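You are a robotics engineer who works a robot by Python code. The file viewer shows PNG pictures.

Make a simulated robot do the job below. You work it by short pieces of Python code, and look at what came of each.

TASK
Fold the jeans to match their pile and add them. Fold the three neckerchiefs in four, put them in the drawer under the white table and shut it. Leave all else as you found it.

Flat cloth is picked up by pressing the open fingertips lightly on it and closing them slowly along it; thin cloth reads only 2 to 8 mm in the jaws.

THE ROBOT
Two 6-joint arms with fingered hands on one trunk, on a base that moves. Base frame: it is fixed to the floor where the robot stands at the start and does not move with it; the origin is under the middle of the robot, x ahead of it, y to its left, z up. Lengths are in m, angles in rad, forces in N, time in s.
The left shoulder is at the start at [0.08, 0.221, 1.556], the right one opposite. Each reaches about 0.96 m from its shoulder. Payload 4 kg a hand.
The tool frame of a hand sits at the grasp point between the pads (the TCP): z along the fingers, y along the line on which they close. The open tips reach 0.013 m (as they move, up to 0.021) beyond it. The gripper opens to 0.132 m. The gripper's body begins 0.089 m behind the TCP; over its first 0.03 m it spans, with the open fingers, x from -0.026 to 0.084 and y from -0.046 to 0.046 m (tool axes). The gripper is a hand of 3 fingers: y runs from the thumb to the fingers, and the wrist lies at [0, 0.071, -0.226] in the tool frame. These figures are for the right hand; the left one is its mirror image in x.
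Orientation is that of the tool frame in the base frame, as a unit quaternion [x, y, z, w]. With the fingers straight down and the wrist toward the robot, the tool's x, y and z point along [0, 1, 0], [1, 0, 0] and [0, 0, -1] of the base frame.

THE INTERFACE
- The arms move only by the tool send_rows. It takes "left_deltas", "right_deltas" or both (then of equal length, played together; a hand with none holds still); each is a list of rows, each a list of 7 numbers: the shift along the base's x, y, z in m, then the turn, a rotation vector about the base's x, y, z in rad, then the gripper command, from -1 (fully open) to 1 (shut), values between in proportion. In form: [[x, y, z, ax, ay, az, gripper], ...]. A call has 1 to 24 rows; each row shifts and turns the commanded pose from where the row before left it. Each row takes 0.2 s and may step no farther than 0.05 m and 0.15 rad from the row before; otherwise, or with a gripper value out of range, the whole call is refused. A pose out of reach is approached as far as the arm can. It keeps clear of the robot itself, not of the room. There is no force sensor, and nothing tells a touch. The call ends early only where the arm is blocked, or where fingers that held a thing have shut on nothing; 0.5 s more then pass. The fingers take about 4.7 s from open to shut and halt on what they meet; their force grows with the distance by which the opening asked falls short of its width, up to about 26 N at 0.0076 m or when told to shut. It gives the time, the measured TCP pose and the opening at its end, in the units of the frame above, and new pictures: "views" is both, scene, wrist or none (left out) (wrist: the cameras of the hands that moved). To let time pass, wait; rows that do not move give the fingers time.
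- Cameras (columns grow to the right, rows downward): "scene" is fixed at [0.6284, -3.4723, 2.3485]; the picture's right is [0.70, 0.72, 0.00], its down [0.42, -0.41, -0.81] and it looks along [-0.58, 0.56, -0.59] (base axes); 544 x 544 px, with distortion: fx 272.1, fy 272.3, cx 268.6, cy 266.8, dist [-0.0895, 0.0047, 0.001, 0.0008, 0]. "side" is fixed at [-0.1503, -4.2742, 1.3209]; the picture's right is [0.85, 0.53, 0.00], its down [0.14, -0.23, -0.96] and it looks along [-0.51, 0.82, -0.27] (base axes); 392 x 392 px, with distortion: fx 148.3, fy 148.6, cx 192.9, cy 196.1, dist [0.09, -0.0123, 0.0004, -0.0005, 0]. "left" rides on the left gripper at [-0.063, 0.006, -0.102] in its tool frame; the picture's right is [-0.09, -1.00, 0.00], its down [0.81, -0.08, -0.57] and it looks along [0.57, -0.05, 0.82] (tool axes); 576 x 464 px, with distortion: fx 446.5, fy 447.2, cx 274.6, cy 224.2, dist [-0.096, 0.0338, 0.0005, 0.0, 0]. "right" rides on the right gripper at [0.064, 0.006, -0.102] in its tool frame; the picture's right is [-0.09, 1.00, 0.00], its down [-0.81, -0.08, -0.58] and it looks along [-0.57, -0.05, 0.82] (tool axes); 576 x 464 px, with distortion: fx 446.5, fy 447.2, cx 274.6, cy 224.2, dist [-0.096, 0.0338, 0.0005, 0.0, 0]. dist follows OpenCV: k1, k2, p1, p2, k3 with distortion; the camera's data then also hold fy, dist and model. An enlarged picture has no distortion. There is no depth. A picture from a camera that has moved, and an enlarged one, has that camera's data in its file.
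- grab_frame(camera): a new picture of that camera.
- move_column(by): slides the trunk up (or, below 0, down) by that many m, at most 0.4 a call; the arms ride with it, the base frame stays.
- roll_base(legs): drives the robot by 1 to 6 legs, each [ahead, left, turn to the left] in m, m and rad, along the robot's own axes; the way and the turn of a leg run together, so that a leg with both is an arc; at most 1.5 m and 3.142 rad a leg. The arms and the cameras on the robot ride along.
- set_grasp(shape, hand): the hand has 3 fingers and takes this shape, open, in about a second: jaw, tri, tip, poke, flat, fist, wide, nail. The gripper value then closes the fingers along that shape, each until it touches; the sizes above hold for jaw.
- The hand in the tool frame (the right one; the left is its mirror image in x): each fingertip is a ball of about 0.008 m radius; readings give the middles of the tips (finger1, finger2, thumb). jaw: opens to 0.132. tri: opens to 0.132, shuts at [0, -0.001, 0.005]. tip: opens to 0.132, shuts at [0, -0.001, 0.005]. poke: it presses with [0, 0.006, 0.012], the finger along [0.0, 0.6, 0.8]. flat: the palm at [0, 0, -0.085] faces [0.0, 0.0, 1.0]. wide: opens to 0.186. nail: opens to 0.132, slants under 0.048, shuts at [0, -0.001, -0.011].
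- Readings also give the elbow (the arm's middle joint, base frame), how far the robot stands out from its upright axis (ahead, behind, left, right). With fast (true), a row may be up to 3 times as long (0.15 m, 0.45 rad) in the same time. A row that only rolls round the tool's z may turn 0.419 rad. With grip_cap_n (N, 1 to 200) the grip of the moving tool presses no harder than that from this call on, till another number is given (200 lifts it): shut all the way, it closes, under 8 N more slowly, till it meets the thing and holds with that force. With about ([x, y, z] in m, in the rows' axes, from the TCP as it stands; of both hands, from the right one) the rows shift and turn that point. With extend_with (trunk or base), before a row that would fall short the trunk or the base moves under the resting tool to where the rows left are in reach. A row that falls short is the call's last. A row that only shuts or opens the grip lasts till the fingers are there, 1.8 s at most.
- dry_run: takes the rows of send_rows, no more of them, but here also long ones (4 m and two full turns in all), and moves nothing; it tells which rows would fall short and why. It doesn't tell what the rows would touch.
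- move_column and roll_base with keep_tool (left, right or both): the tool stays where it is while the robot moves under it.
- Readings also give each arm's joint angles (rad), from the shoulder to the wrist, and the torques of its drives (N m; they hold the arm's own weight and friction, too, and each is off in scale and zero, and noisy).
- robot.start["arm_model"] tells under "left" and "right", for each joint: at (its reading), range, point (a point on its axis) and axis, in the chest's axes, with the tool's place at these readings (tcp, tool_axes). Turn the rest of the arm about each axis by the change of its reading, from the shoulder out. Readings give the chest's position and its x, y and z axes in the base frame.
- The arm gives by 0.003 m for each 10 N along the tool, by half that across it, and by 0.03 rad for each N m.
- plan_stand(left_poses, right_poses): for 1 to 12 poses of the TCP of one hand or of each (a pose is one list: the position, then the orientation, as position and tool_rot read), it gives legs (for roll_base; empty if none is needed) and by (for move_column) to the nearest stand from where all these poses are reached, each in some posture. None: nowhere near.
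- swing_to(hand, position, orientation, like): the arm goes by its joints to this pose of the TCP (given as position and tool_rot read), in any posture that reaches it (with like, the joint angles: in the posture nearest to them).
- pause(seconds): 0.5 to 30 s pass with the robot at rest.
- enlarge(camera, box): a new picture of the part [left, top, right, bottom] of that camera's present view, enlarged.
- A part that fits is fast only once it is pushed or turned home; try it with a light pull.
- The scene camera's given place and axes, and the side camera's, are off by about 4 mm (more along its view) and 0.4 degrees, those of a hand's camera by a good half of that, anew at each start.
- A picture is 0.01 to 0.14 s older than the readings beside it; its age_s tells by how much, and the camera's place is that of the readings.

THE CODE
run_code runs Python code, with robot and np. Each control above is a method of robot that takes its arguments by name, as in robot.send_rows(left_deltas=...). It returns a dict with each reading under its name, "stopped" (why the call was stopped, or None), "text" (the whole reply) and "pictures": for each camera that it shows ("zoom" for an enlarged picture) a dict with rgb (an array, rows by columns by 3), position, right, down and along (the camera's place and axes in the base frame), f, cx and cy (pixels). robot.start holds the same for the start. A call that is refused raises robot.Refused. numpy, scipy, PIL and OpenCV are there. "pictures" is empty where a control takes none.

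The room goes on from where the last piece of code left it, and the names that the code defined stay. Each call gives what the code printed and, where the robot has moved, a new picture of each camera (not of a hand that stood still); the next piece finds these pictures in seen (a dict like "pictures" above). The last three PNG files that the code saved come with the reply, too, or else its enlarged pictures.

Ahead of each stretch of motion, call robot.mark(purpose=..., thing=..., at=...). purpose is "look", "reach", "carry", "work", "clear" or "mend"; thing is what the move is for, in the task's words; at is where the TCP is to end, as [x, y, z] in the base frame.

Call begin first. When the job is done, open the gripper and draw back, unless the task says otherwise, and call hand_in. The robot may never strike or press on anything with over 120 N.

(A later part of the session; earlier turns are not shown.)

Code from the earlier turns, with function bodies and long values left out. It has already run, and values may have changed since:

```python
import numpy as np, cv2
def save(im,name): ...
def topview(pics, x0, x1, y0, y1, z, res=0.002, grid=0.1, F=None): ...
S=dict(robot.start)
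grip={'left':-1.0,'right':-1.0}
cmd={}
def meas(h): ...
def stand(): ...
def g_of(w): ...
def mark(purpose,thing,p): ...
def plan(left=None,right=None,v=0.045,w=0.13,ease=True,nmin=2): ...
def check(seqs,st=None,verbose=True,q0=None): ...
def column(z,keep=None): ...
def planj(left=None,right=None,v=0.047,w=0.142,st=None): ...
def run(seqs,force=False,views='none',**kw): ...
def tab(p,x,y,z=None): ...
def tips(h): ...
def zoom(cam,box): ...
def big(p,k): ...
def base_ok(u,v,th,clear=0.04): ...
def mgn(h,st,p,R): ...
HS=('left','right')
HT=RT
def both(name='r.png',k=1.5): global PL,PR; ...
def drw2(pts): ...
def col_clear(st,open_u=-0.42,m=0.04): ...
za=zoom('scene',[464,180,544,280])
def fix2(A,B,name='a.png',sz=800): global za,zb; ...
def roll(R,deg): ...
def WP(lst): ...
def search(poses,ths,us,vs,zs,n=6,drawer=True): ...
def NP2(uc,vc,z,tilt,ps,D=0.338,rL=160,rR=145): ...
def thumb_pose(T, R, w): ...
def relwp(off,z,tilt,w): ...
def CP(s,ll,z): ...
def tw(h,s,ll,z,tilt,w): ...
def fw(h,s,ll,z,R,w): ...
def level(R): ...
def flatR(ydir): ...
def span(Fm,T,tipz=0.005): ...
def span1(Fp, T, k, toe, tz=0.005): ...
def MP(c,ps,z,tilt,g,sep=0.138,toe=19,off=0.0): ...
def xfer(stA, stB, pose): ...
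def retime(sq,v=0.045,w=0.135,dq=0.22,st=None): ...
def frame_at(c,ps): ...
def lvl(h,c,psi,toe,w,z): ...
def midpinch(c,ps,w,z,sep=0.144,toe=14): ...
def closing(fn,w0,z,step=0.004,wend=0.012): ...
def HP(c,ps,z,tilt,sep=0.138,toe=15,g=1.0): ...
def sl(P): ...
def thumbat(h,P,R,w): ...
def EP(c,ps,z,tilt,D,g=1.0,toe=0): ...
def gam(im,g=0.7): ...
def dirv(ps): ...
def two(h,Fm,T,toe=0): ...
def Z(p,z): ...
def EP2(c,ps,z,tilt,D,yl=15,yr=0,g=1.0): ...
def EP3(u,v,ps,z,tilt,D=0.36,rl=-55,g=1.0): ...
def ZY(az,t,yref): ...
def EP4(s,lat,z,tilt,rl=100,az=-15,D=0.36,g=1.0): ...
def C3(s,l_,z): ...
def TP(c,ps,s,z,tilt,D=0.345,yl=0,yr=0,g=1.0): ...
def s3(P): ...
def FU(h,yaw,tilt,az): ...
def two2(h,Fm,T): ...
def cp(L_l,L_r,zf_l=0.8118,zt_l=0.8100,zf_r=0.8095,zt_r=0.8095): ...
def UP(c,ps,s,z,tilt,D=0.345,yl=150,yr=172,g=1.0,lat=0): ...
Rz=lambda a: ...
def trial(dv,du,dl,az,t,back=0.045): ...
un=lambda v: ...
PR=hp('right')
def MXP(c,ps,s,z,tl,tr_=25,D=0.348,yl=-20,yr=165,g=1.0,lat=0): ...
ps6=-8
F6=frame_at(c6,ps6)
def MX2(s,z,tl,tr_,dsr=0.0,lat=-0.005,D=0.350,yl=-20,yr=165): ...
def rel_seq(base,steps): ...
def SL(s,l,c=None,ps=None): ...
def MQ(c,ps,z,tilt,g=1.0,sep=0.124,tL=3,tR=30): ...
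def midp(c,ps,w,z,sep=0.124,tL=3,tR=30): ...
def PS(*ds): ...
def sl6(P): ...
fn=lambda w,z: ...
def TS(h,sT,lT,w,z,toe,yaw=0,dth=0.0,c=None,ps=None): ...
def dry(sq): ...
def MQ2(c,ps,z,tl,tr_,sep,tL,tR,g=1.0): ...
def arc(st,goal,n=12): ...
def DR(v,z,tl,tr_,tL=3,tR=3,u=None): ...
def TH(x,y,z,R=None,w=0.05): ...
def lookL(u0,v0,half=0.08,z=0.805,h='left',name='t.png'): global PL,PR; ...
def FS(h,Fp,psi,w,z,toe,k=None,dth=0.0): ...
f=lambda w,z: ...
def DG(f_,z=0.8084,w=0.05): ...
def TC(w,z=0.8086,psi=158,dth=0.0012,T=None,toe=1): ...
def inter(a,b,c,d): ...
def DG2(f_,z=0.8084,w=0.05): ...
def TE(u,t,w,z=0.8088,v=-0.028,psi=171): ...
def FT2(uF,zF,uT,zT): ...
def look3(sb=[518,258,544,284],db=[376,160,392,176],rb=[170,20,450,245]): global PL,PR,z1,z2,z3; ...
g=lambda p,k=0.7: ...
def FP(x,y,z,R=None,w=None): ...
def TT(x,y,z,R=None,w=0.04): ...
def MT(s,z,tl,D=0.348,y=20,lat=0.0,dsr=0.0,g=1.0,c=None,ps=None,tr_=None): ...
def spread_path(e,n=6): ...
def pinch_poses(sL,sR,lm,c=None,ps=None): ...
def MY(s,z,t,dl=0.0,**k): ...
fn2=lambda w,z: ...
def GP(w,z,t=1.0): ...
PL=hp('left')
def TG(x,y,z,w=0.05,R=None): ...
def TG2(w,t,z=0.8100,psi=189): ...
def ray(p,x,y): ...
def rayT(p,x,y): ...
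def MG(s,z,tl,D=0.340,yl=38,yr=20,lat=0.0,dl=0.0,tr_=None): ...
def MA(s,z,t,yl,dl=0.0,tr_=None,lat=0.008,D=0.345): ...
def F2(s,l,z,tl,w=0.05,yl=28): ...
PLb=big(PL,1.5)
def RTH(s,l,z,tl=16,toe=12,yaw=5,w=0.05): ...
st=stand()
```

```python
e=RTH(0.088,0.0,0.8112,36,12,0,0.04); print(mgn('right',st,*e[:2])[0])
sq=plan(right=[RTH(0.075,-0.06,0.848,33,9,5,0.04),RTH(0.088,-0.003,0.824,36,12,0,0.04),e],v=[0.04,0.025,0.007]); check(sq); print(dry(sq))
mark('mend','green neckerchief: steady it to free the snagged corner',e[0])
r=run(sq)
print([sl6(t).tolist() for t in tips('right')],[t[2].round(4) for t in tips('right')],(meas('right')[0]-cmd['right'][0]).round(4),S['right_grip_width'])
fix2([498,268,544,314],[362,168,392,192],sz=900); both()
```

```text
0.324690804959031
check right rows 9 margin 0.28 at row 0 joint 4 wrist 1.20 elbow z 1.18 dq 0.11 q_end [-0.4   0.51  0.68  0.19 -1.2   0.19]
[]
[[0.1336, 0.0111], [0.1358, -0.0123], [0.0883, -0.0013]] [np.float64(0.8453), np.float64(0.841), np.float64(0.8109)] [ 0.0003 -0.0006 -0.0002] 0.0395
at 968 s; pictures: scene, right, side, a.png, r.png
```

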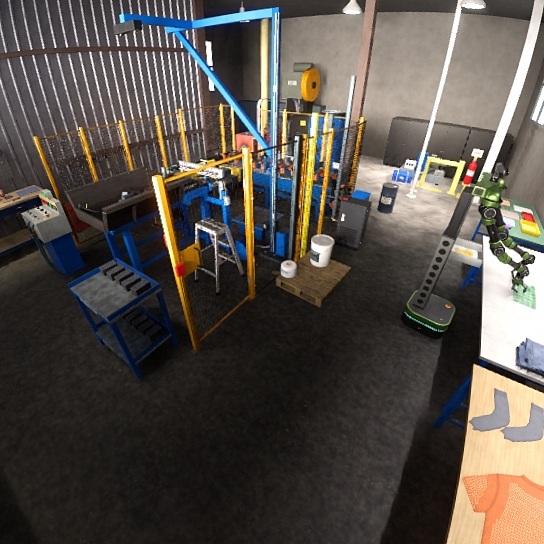

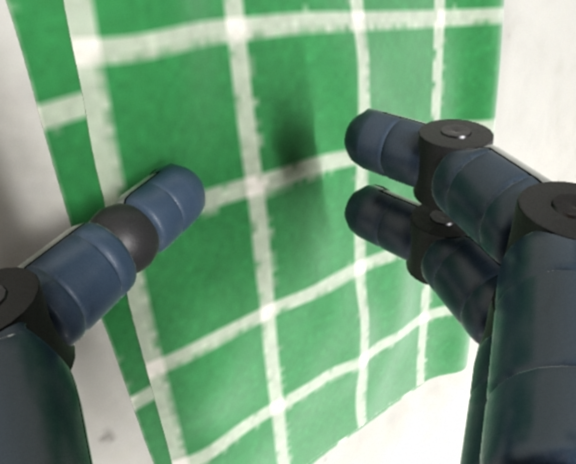

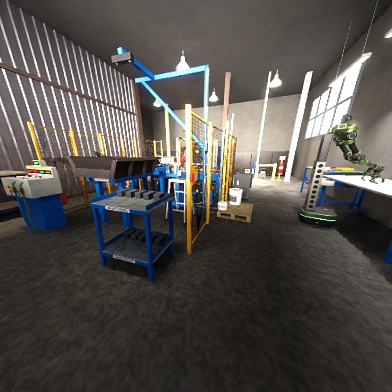

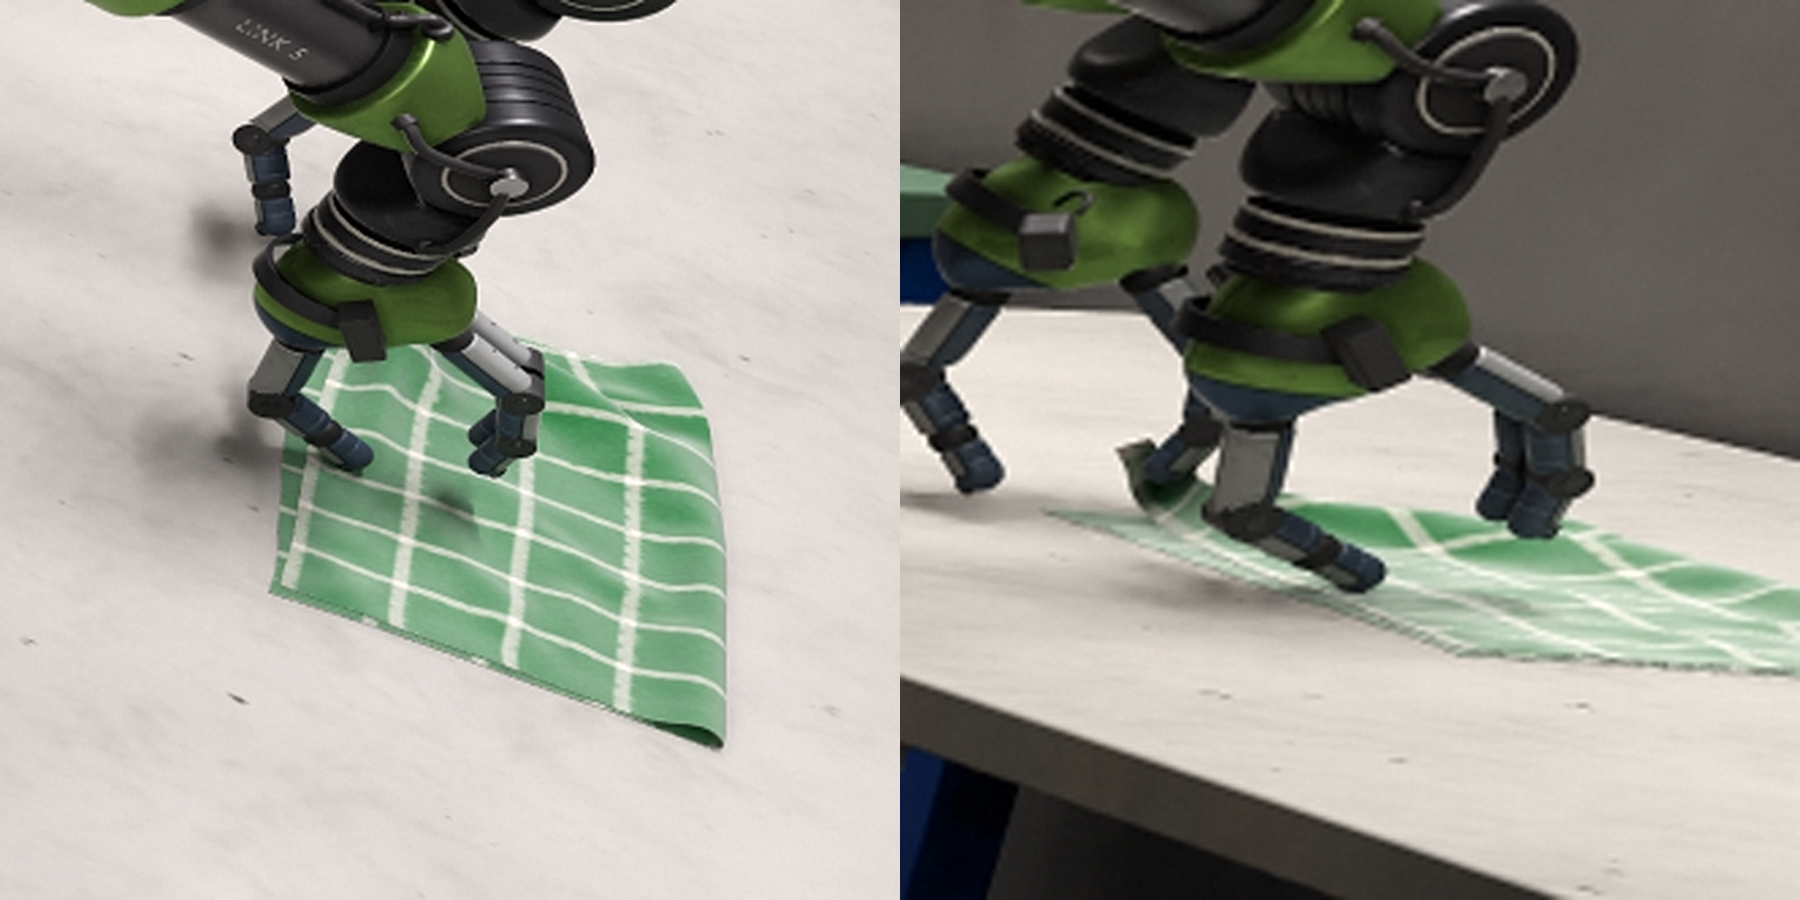

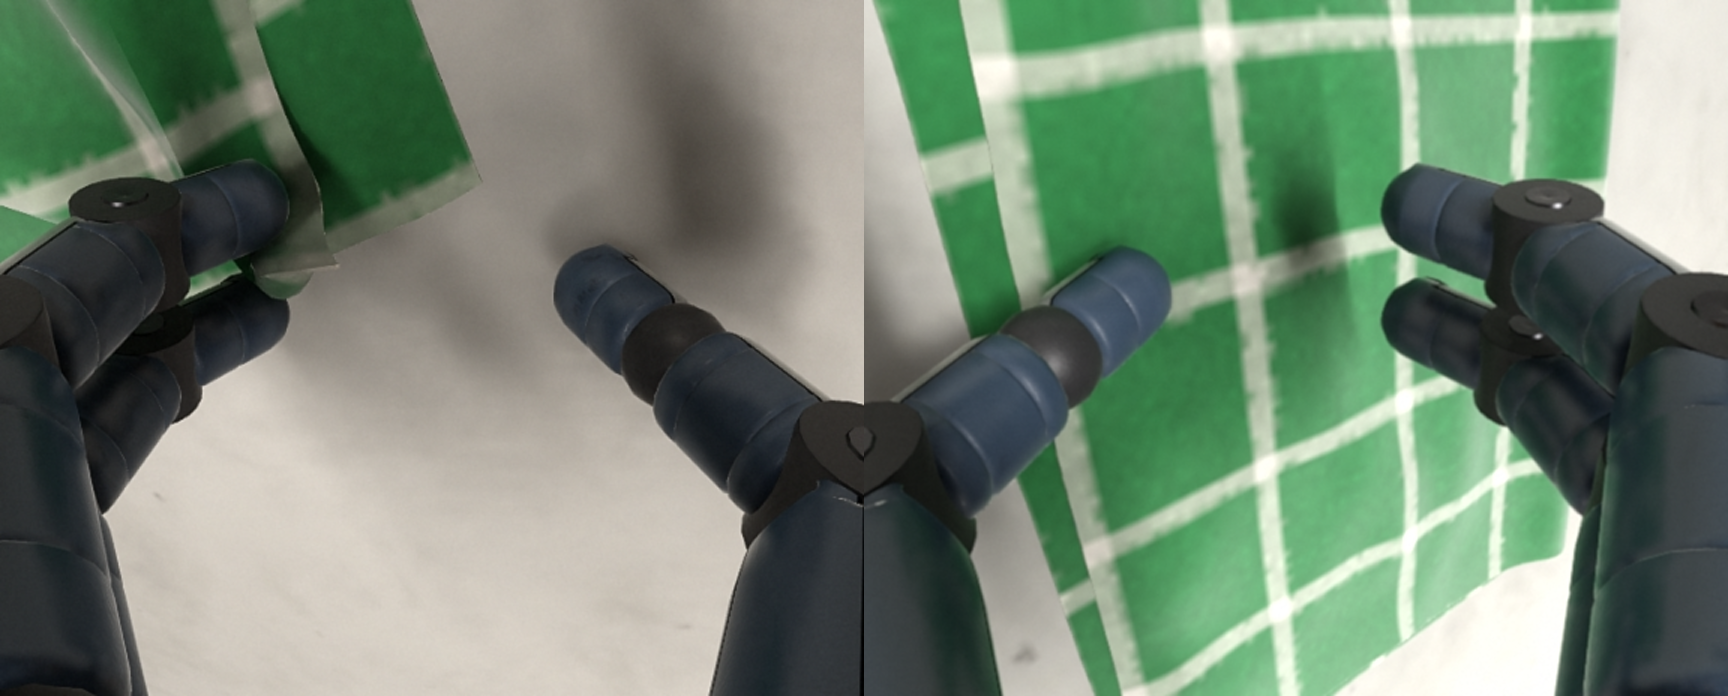

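```python
e=RTH(0.088,0.0,0.8085,36,12,0,0.04)
cl=(cmd['left'][0],cmd['left'][1],grip['left'])
wl=[cl,cl]+[F2(0.099+0.0005*k,0.224+0.005*k,0.828+0.0006*k,13) for k in range(1,5)]
r=run({'left':wl,'right':[e]*len(wl)})
print([t[2].round(4) for t in tips('right')],(meas('right')[0]-cmd['right'][0]).round(4),S['right_grip_width'])
fix2([498,268,544,314],[362,168,392,192],sz=900); both()
```

```text
[np.float64(0.8453), np.float64(0.841), np.float64(0.8113)] [ 0.0018 -0.0001  0.0025] 0.0383
at 971 s; pictures: scene, left, side, a.png, r.png
```

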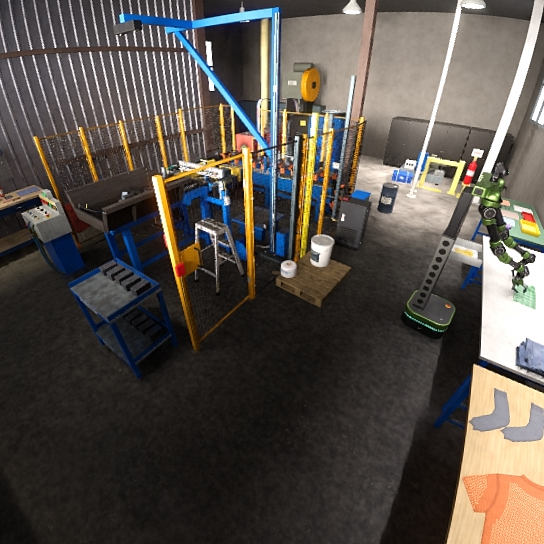

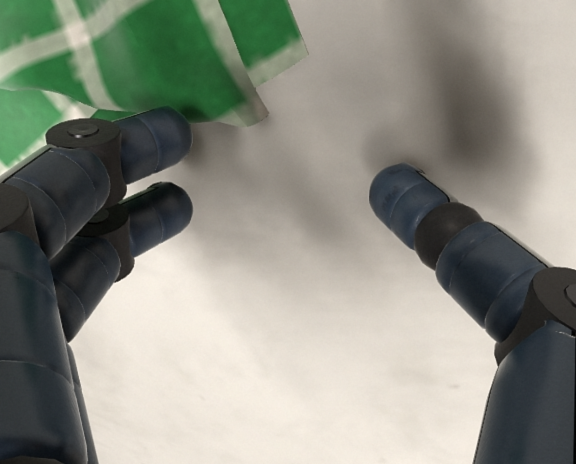

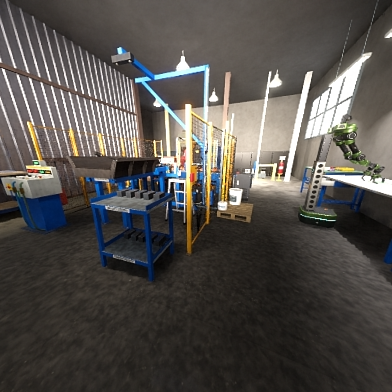

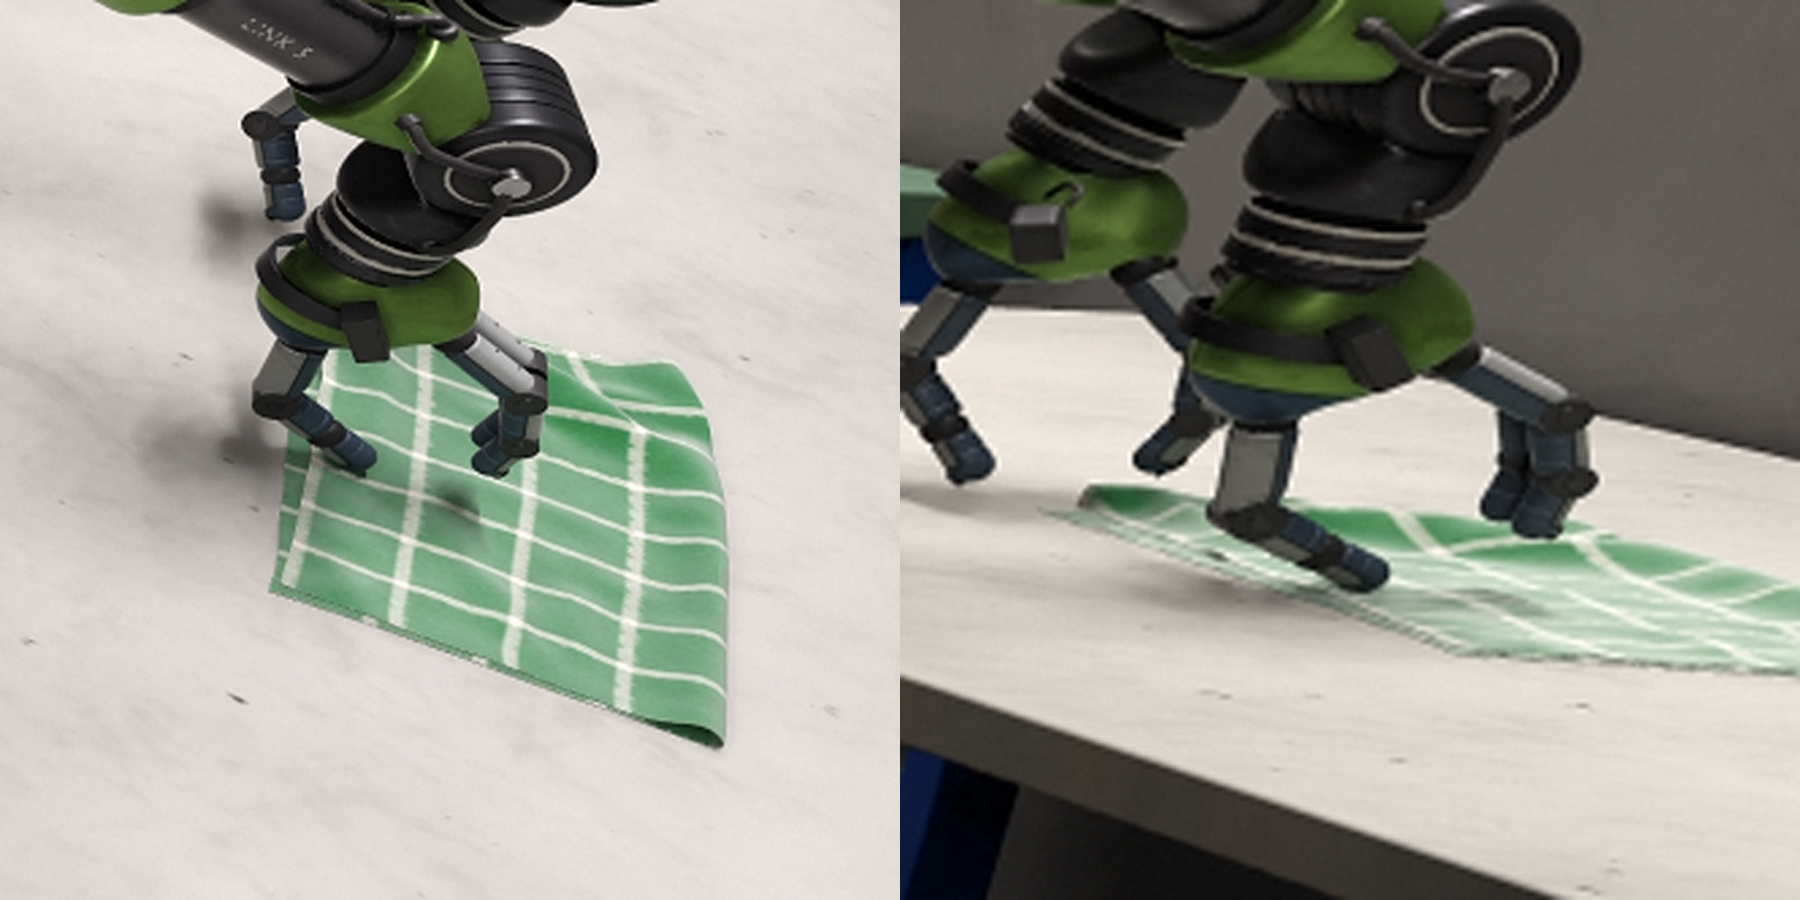

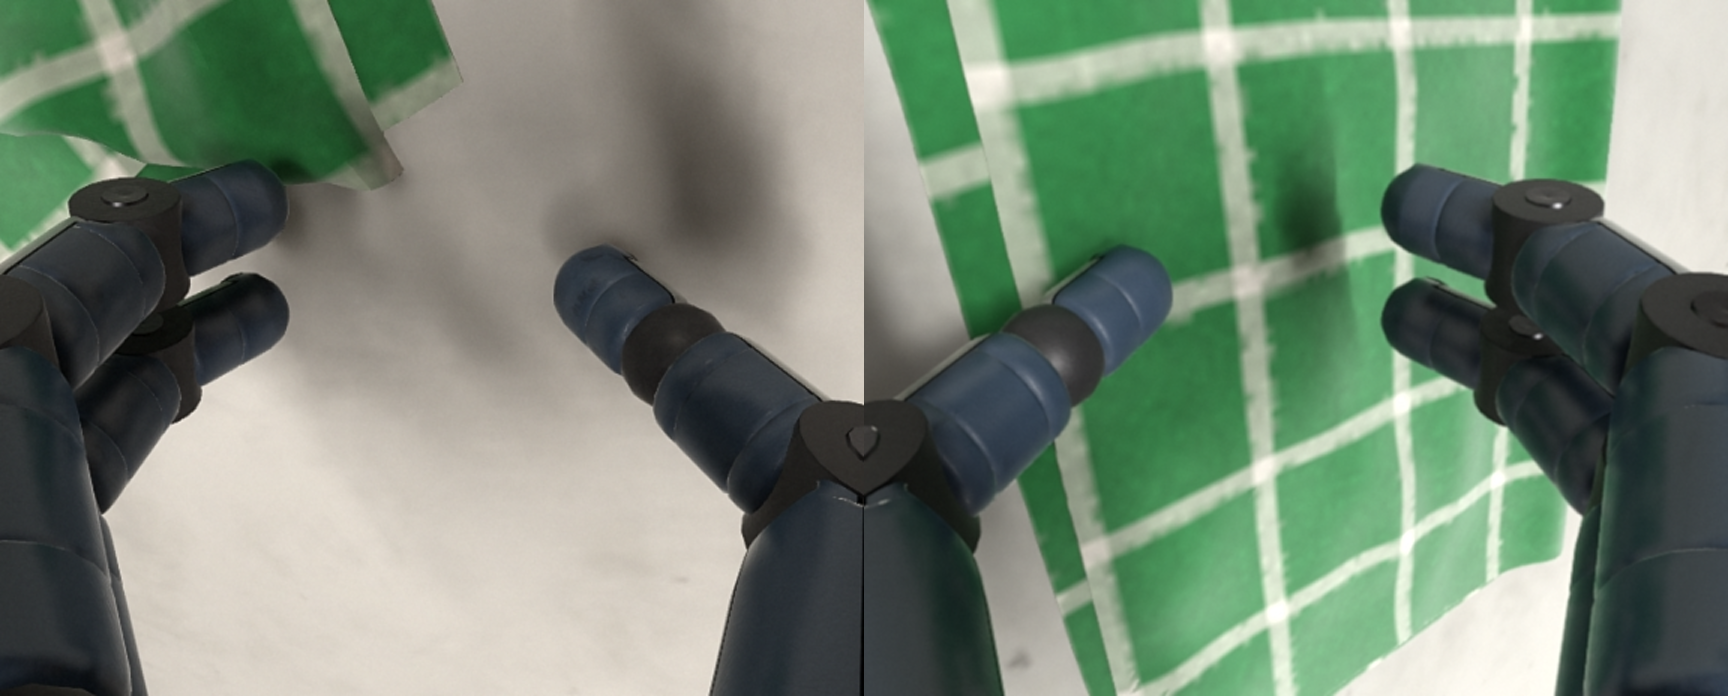

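```python
z1=zoom('left',[0,0,320,200]); z1=big(z1,1400/z1['rgb'].shape[1]); save(g(z1,0.9),'z1.png')
save(topview([za,PL],0.02,0.28,0.04,0.30,0.809,res=0.0003,grid=0.02,F=F6),'t.png')
z2=zoom('scene',[522,282,536,296]); z2=big(z2,900/z2['rgb'].shape[0]); save(g(z2,1.2),'z2.png')
```

```text
at 971 s; pictures: z1.png, t.png, z2.png
```

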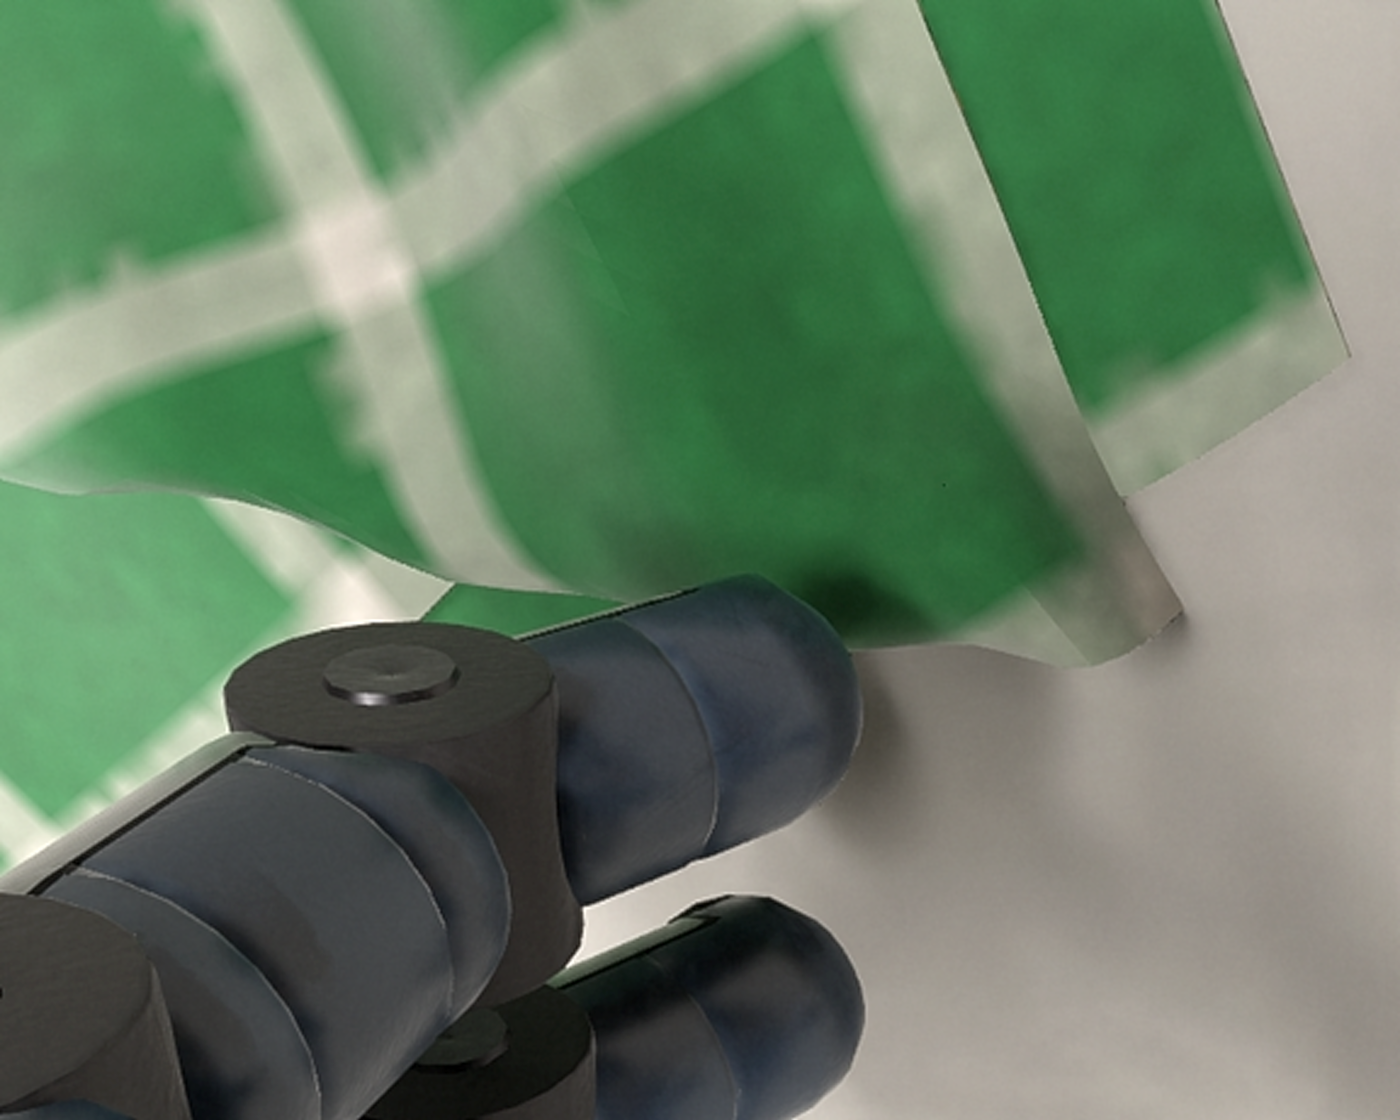

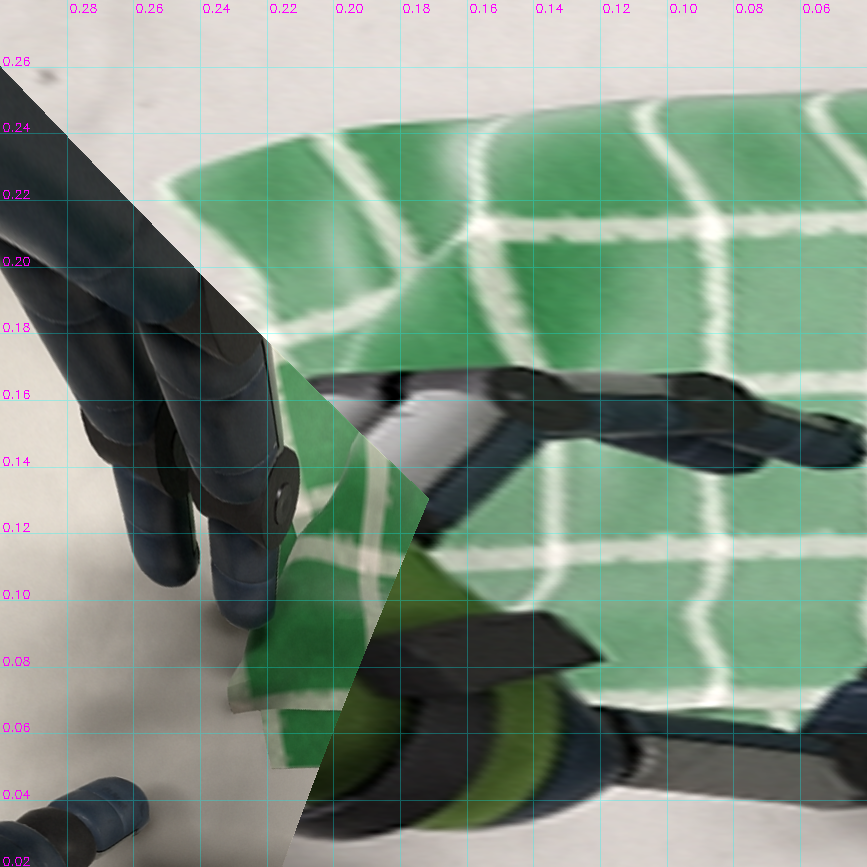

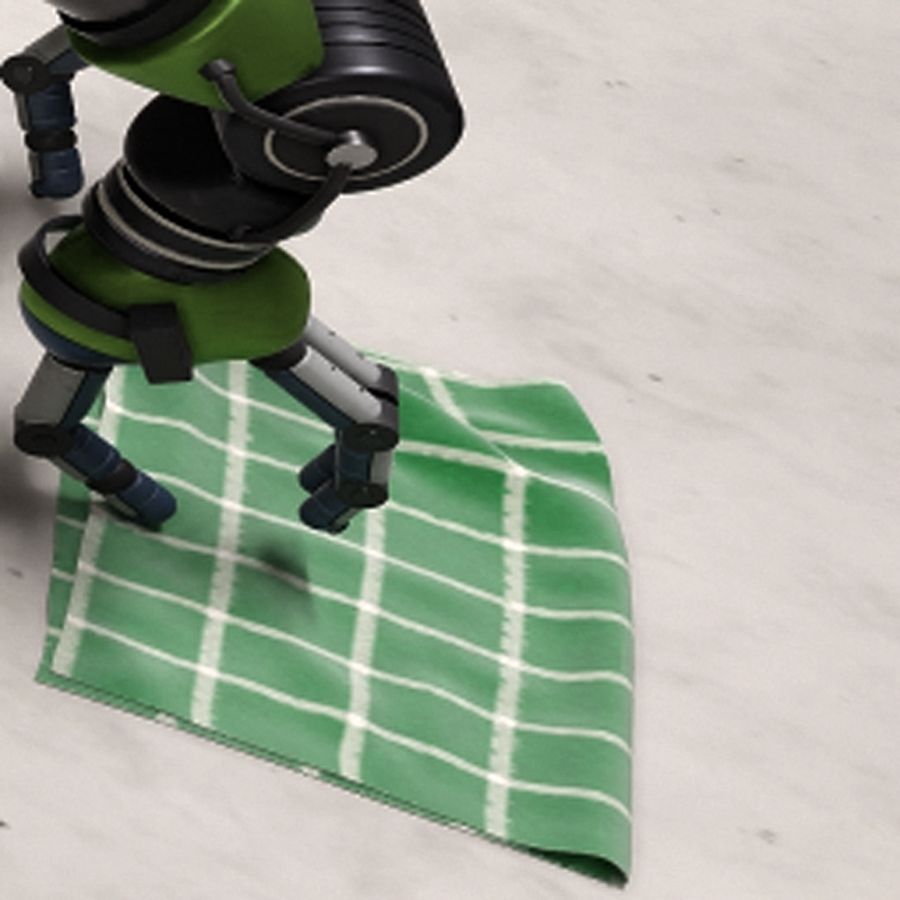

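```python
def LTH(s,l,z,tl=40,toe=0,yaw=0,w=0.04):
    R=HT('left',ps6-yaw,tl,toe); T=SL(s,l); T[2]=z
    return (thumb_pose(T,R,w),R,g_of(w))
st=stand()
for zc in (1.525,1.49,1.46):
  s2=st[:3]+(zc,); print(zc,'right',round(float(mgn('right',s2,*cmd['right'])[0]),2))
  for tl in (30,38,45):
    print('  ',tl,[(yaw,[round(float(mgn('left',s2,*LTH(s,l,0.813,tl,0,yaw,0.03)[:2])[0]),2) for s,l in ((0.165,0.205),(0.2,0.215))]) for yaw in (-15,0,15)])
sd=zoom('side',[377,180,391,187]); sd=big(sd,1400/sd['rgb'].shape[1]); save(g(sd,1.3),'z1.png')
```

```text
1.525 right 0.3
   30 [(-15, [-9.0, -9.0]), (0, [-9.0, -9.0]), (15, [-9.0, -9.0])]
   38 [(-15, [0.03, -9.0]), (0, [0.08, -9.0]), (15, [0.01, -9.0])]
   45 [(-15, [0.29, -9.0]), (0, [0.32, -9.0]), (15, [0.28, -9.0])]
1.49 right 0.54
   30 [(-15, [0.06, -9.0]), (0, [0.08, -9.0]), (15, [0.05, -9.0])]
   38 [(-15, [0.39, -9.0]), (0, [0.41, -0.14]), (15, [0.38, -9.0])]
   45 [(-15, [0.53, 0.24]), (0, [0.55, 0.27]), (15, [0.52, 0.22])]
1.46 right 0.55
   30 [(-15, [0.35, -9.0]), (0, [0.36, -9.0]), (15, [0.34, -9.0])]
   38 [(-15, [0.56, 0.27]), (0, [0.57, 0.3]), (15, [0.56, 0.26])]
   45 [(-15, [0.67, 0.46]), (0, [0.66, 0.48]), (15, [0.67, 0.44])]
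at 971 s; pictures: z1.png
```

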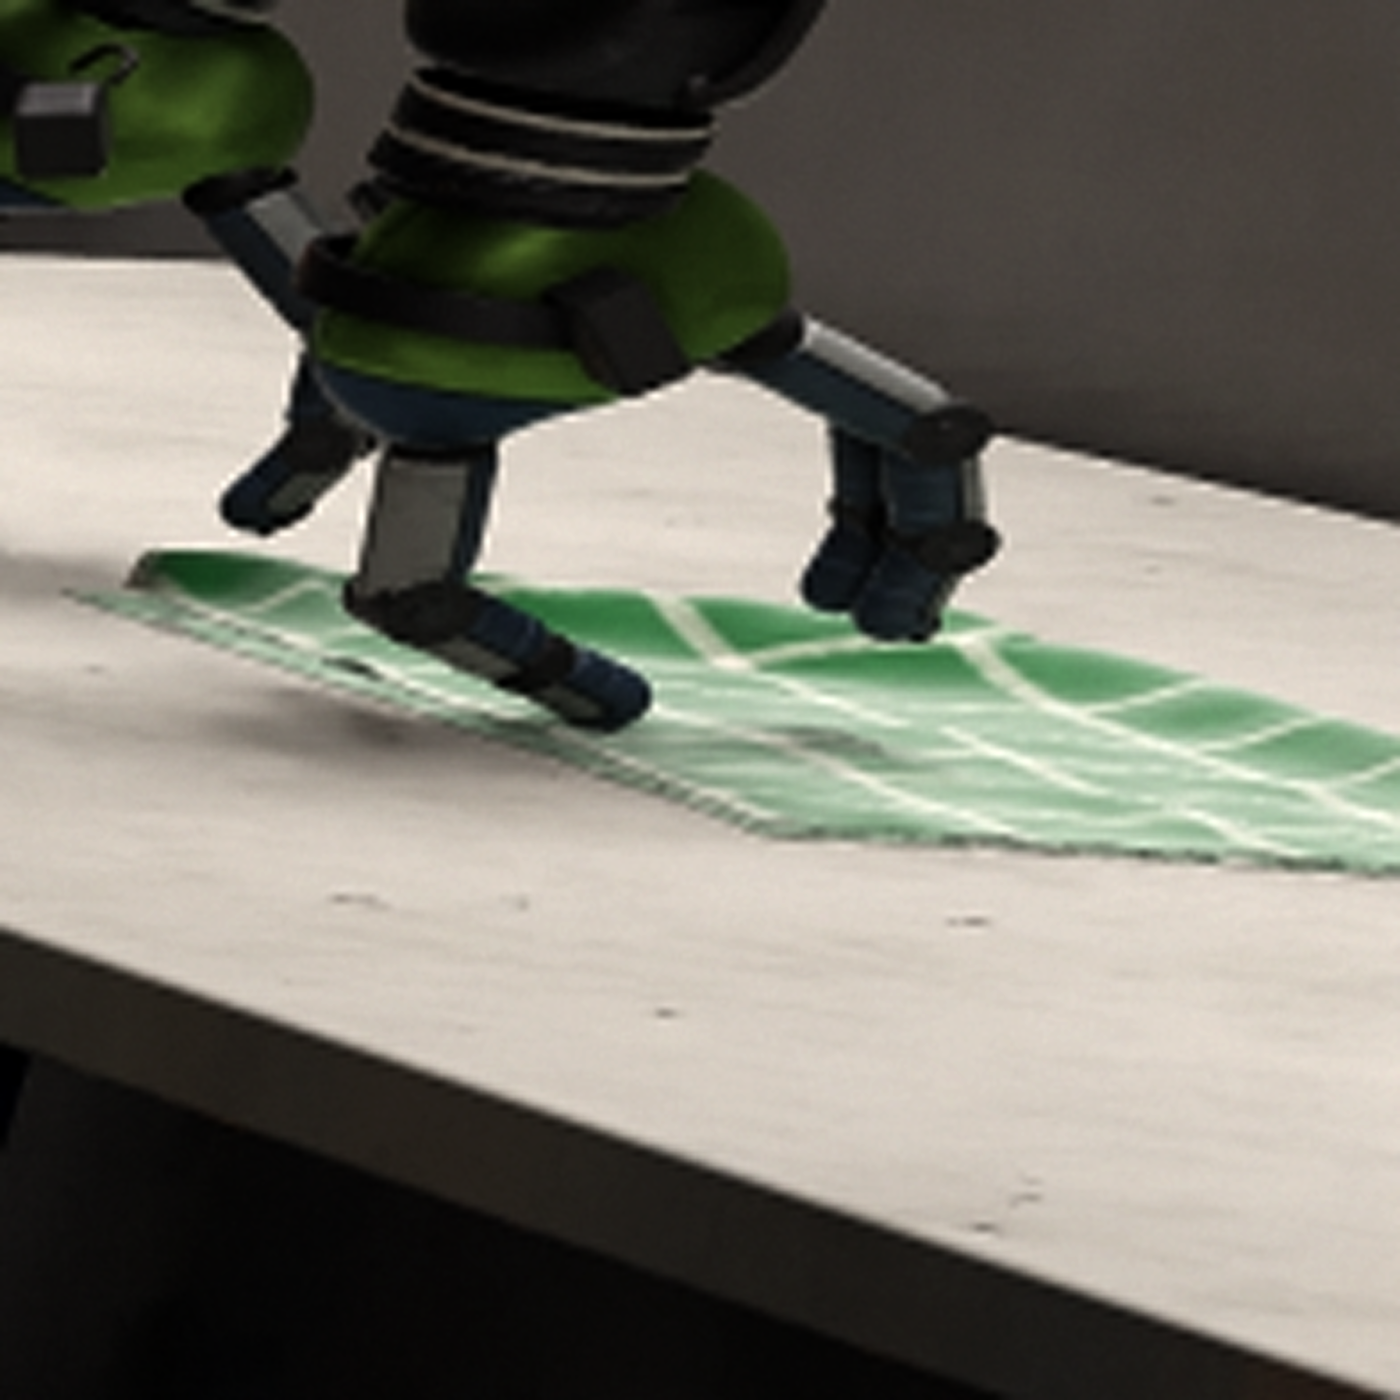

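```python
mark('clear','green neckerchief',cmd['right'][0]+[0,0,0.053])
r=column(1.578)
fix2([498,268,544,314],[362,168,392,192],sz=900); both()
save(topview([za,PL,PR],0.0,0.32,-0.22,0.30,0.806,res=0.0005,grid=0.05,F=F6),'t.png')
st=stand(); print(st)
for stN in [(-0.042,-1.07,np.radians(38),1.578),(-0.042,-1.05,np.radians(38),1.578),(-0.05,-1.05,np.radians(38),1.578)]:
    print(base_ok(*stN[:3]),all(base_ok(*s,clear=0.03) and col_clear(s,-0.36,0.03) for s in arc(st,stN)),[round(float(mgn(h,stN,p,R)[0]),2) for h,p,R in pinch_poses(0.082,0.229,0.04)])
```

```text
(np.float64(-0.28036582077477523), np.float64(-0.9436019163510037), np.float64(-0.1422364627549462), 1.5784)
True True [0.39, 0.3, 0.41, 0.41, 0.6, 0.31, 0.36, 0.26]
True True [0.37, 0.37, 0.38, 0.41, 0.62, 0.31, 0.38, 0.25]
True True [0.31, 0.33, 0.32, 0.42, 0.62, 0.31, 0.38, 0.24]
at 972 s; pictures: scene, right, left, side, a.png, r.png, t.png
```

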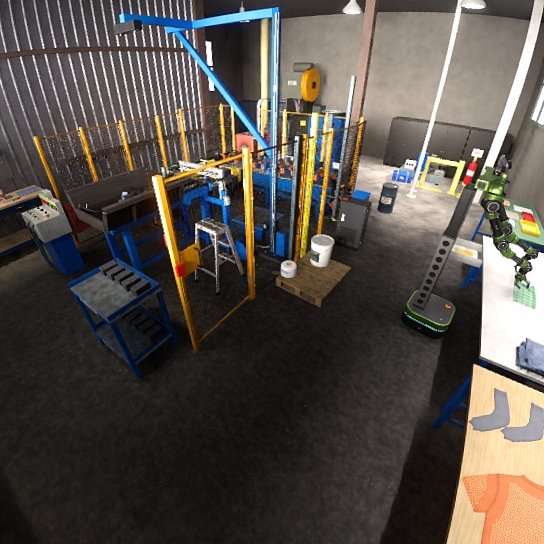

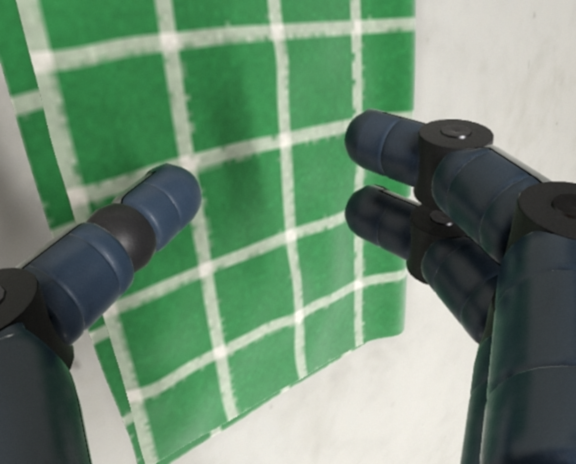

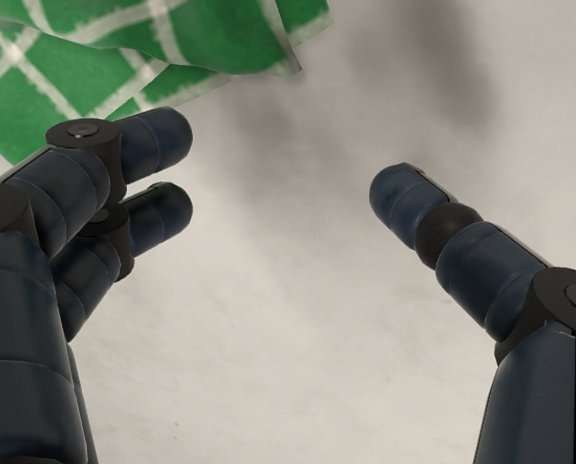

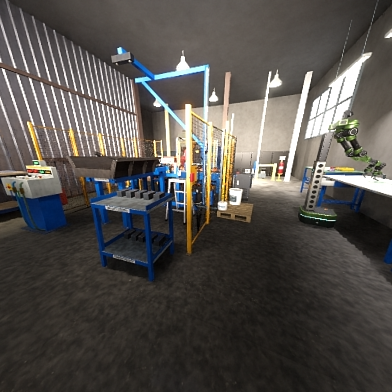

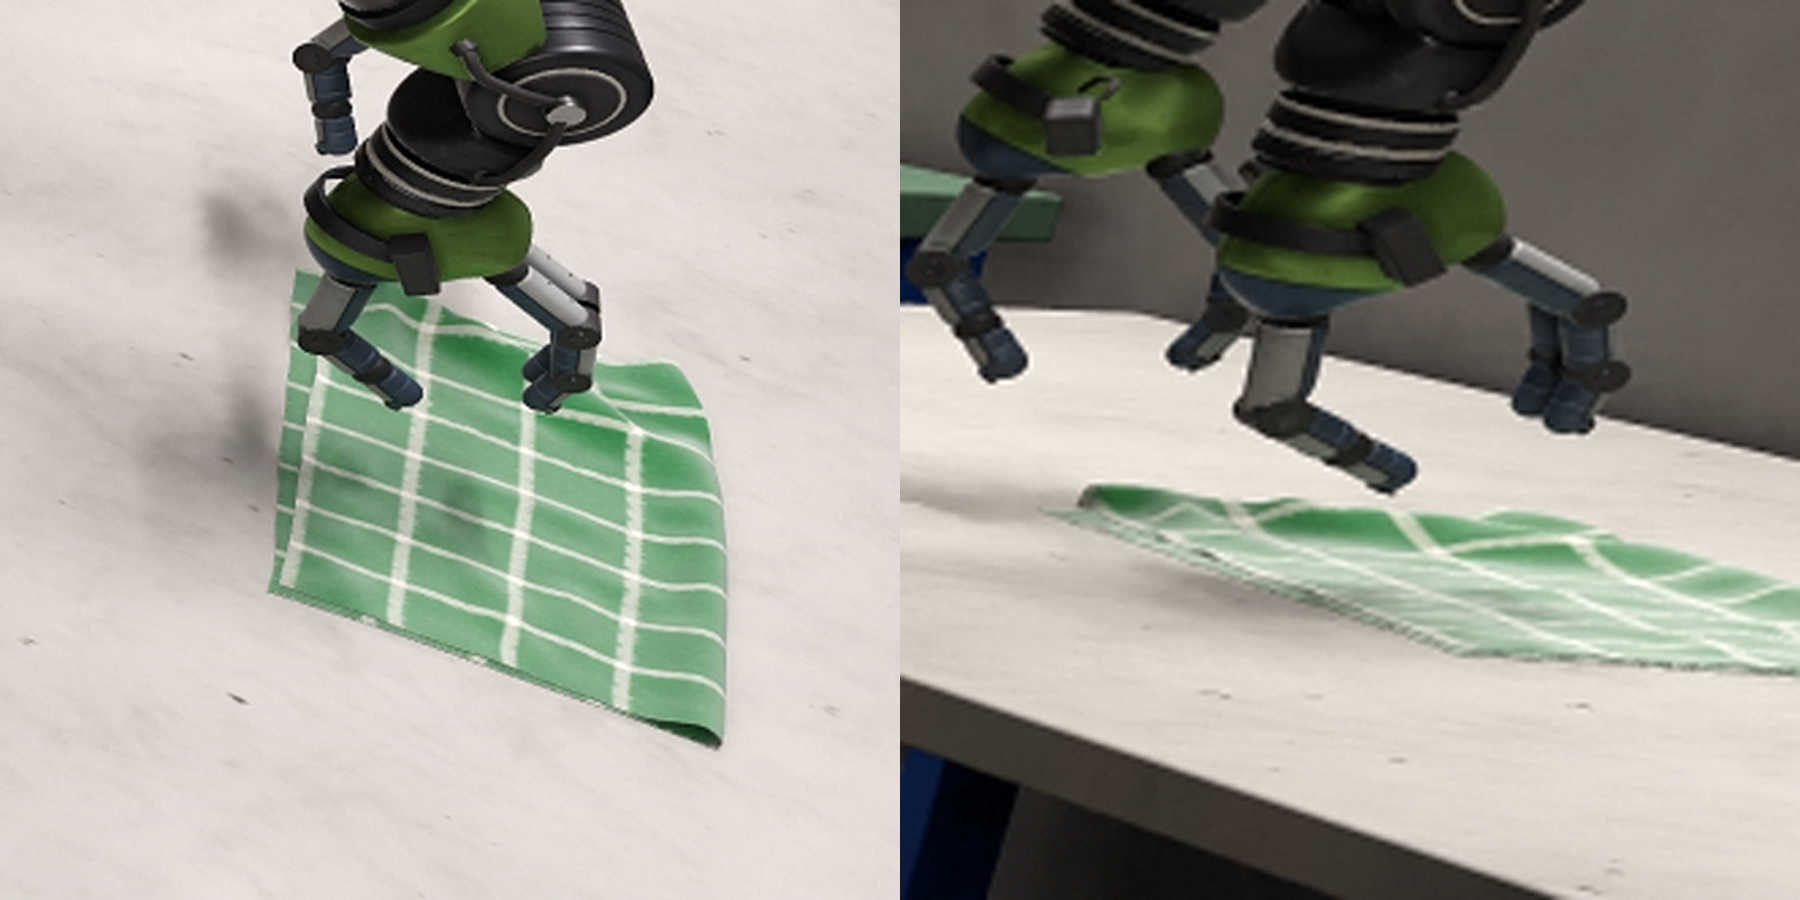

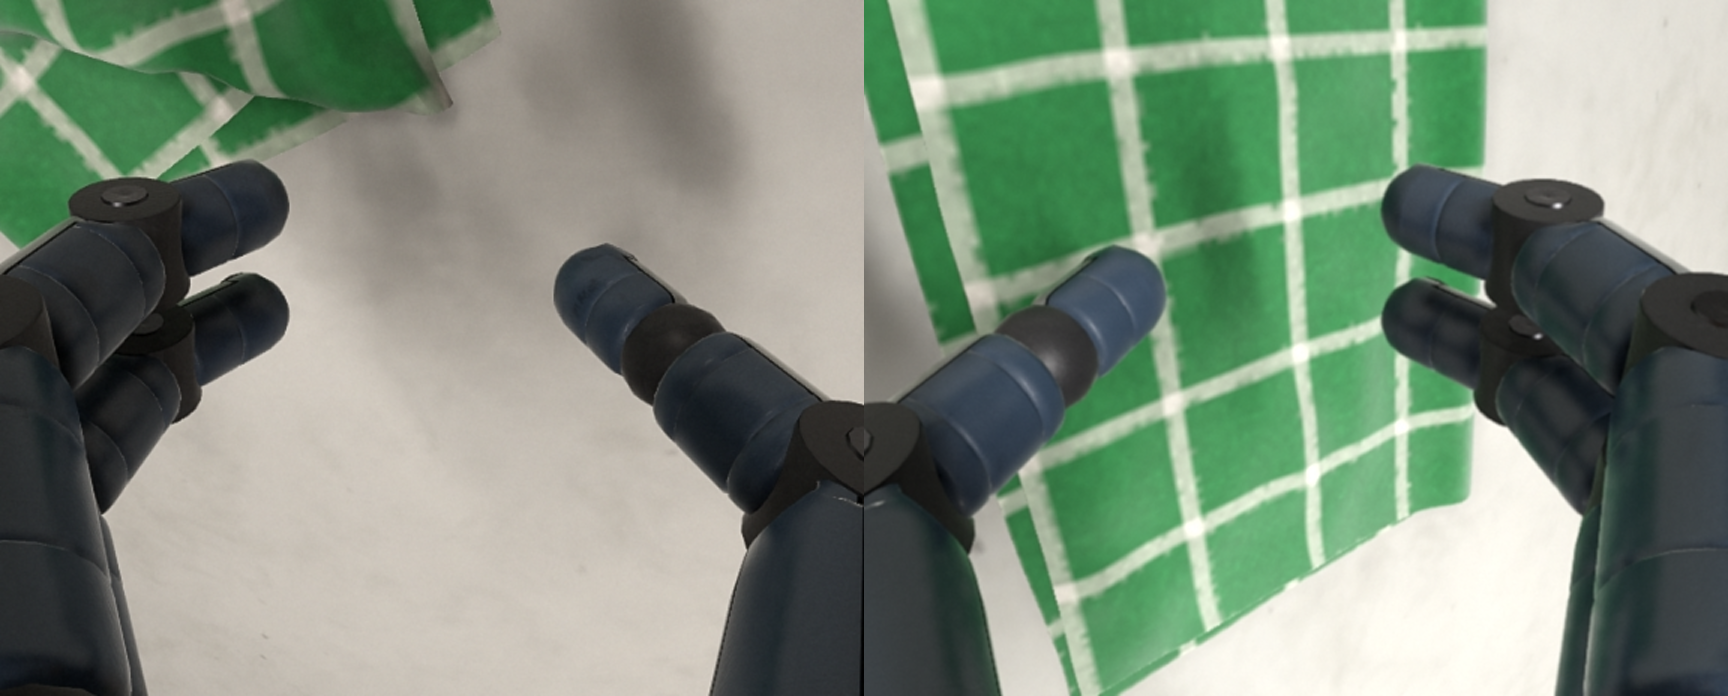

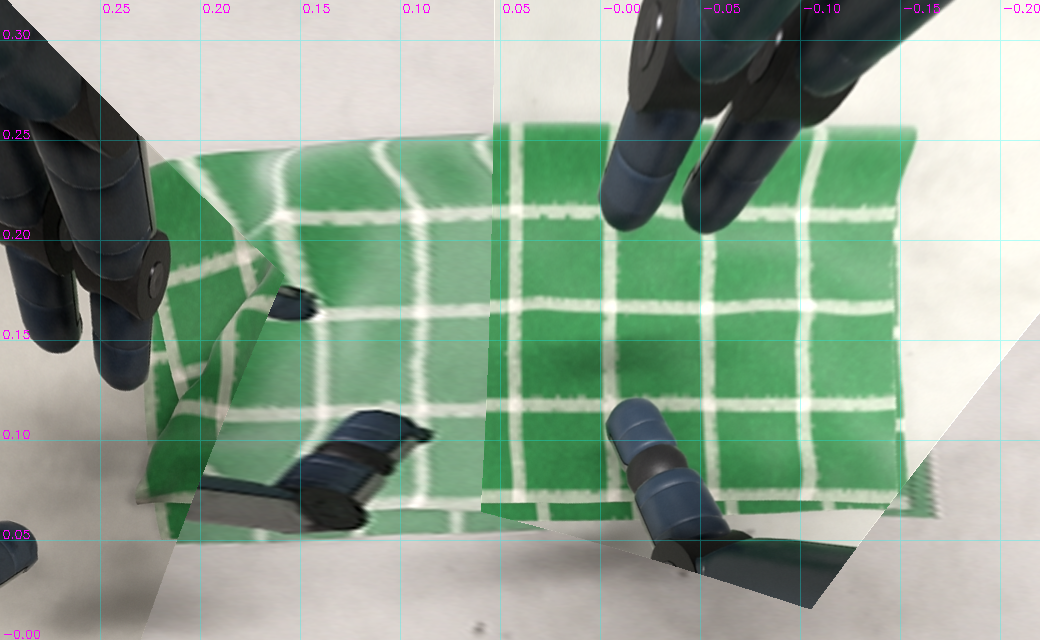

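```python
stN=(-0.042,-1.05,np.radians(38),stand()[3]); st=stand()
hv={'left':TS('left',0.080,0.008,0.05,0.856,4),'right':TS('right',0.234,0.010,0.05,0.856,15,dth=0.002)}
tg={h:xfer(stN,st,hv[h]) for h in HS}
for h in HS: print(h,tg[h][0].round(3),mgn(h,st,*tg[h][:2]))
sq=retime(planj(left=[tg['left']],right=[tg['right']]))
check(sq); print(dry(sq))
for k in range(0,len(sq['left']),1): print(k,sq['left'][k][0].round(3),sq['right'][k][0].round(3),np.linalg.norm(sq['left'][k][0]-sq['right'][k][0]).round(3))
```

```text
left [ 0.038 -1.146  0.861] (np.float64(0.7065653606831056), array([-0.82248626,  0.22395316,  1.05656536,  0.70572097, -1.28141542,
        1.3549993 ]))
right [ 0.13  -1.271  0.863] (np.float64(0.18846413082905755), array([ 0.11624432,  0.2727675 ,  0.98194847, -0.33367157, -1.81866587,
       -0.97856834]))
check left rows 14 margin 0.36 at row 0 joint 2 wrist 1.28 elbow z 1.22 dq 0.16 q_end [-0.82  0.22  1.06  0.71 -1.28  1.36]
check right rows 14 margin 0.19 at row 13 joint 4 wrist 1.20 elbow z 1.23 dq 0.10 q_end [ 0.12  0.27  0.98 -0.33 -1.82 -0.98]
[]
0 [ 0.344 -0.775  0.878] [ 0.346 -1.019  0.878] 0.243
1 [ 0.346 -0.817  0.875] [ 0.338 -1.042  0.873] 0.225
2 [ 0.342 -0.859  0.873] [ 0.328 -1.067  0.869] 0.208
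3 [ 0.333 -0.901  0.871] [ 0.316 -1.091  0.864] 0.192
4 [ 0.317 -0.94   0.869] [ 0.301 -1.116  0.86 ] 0.177
5 [ 0.297 -0.977  0.867] [ 0.285 -1.139  0.857] 0.163
6 [ 0.272 -1.011  0.865] [ 0.267 -1.162  0.855] 0.152
7 [ 0.242 -1.041  0.863] [ 0.247 -1.183  0.853] 0.143
8 [ 0.21  -1.067  0.861] [ 0.226 -1.203  0.853] 0.137
9 [ 0.174 -1.091  0.86 ] [ 0.205 -1.221  0.853] 0.134
10 [ 0.137 -1.11   0.859] [ 0.184 -1.238  0.855] 0.136
11 [ 0.098 -1.127  0.859] [ 0.162 -1.252  0.858] 0.141
12 [ 0.058 -1.141  0.86 ] [ 0.141 -1.265  0.861] 0.15
13 [ 0.038 -1.146  0.861] [ 0.13  -1.271  0.863] 0.155
at 972 s; pictures: scene, side
```

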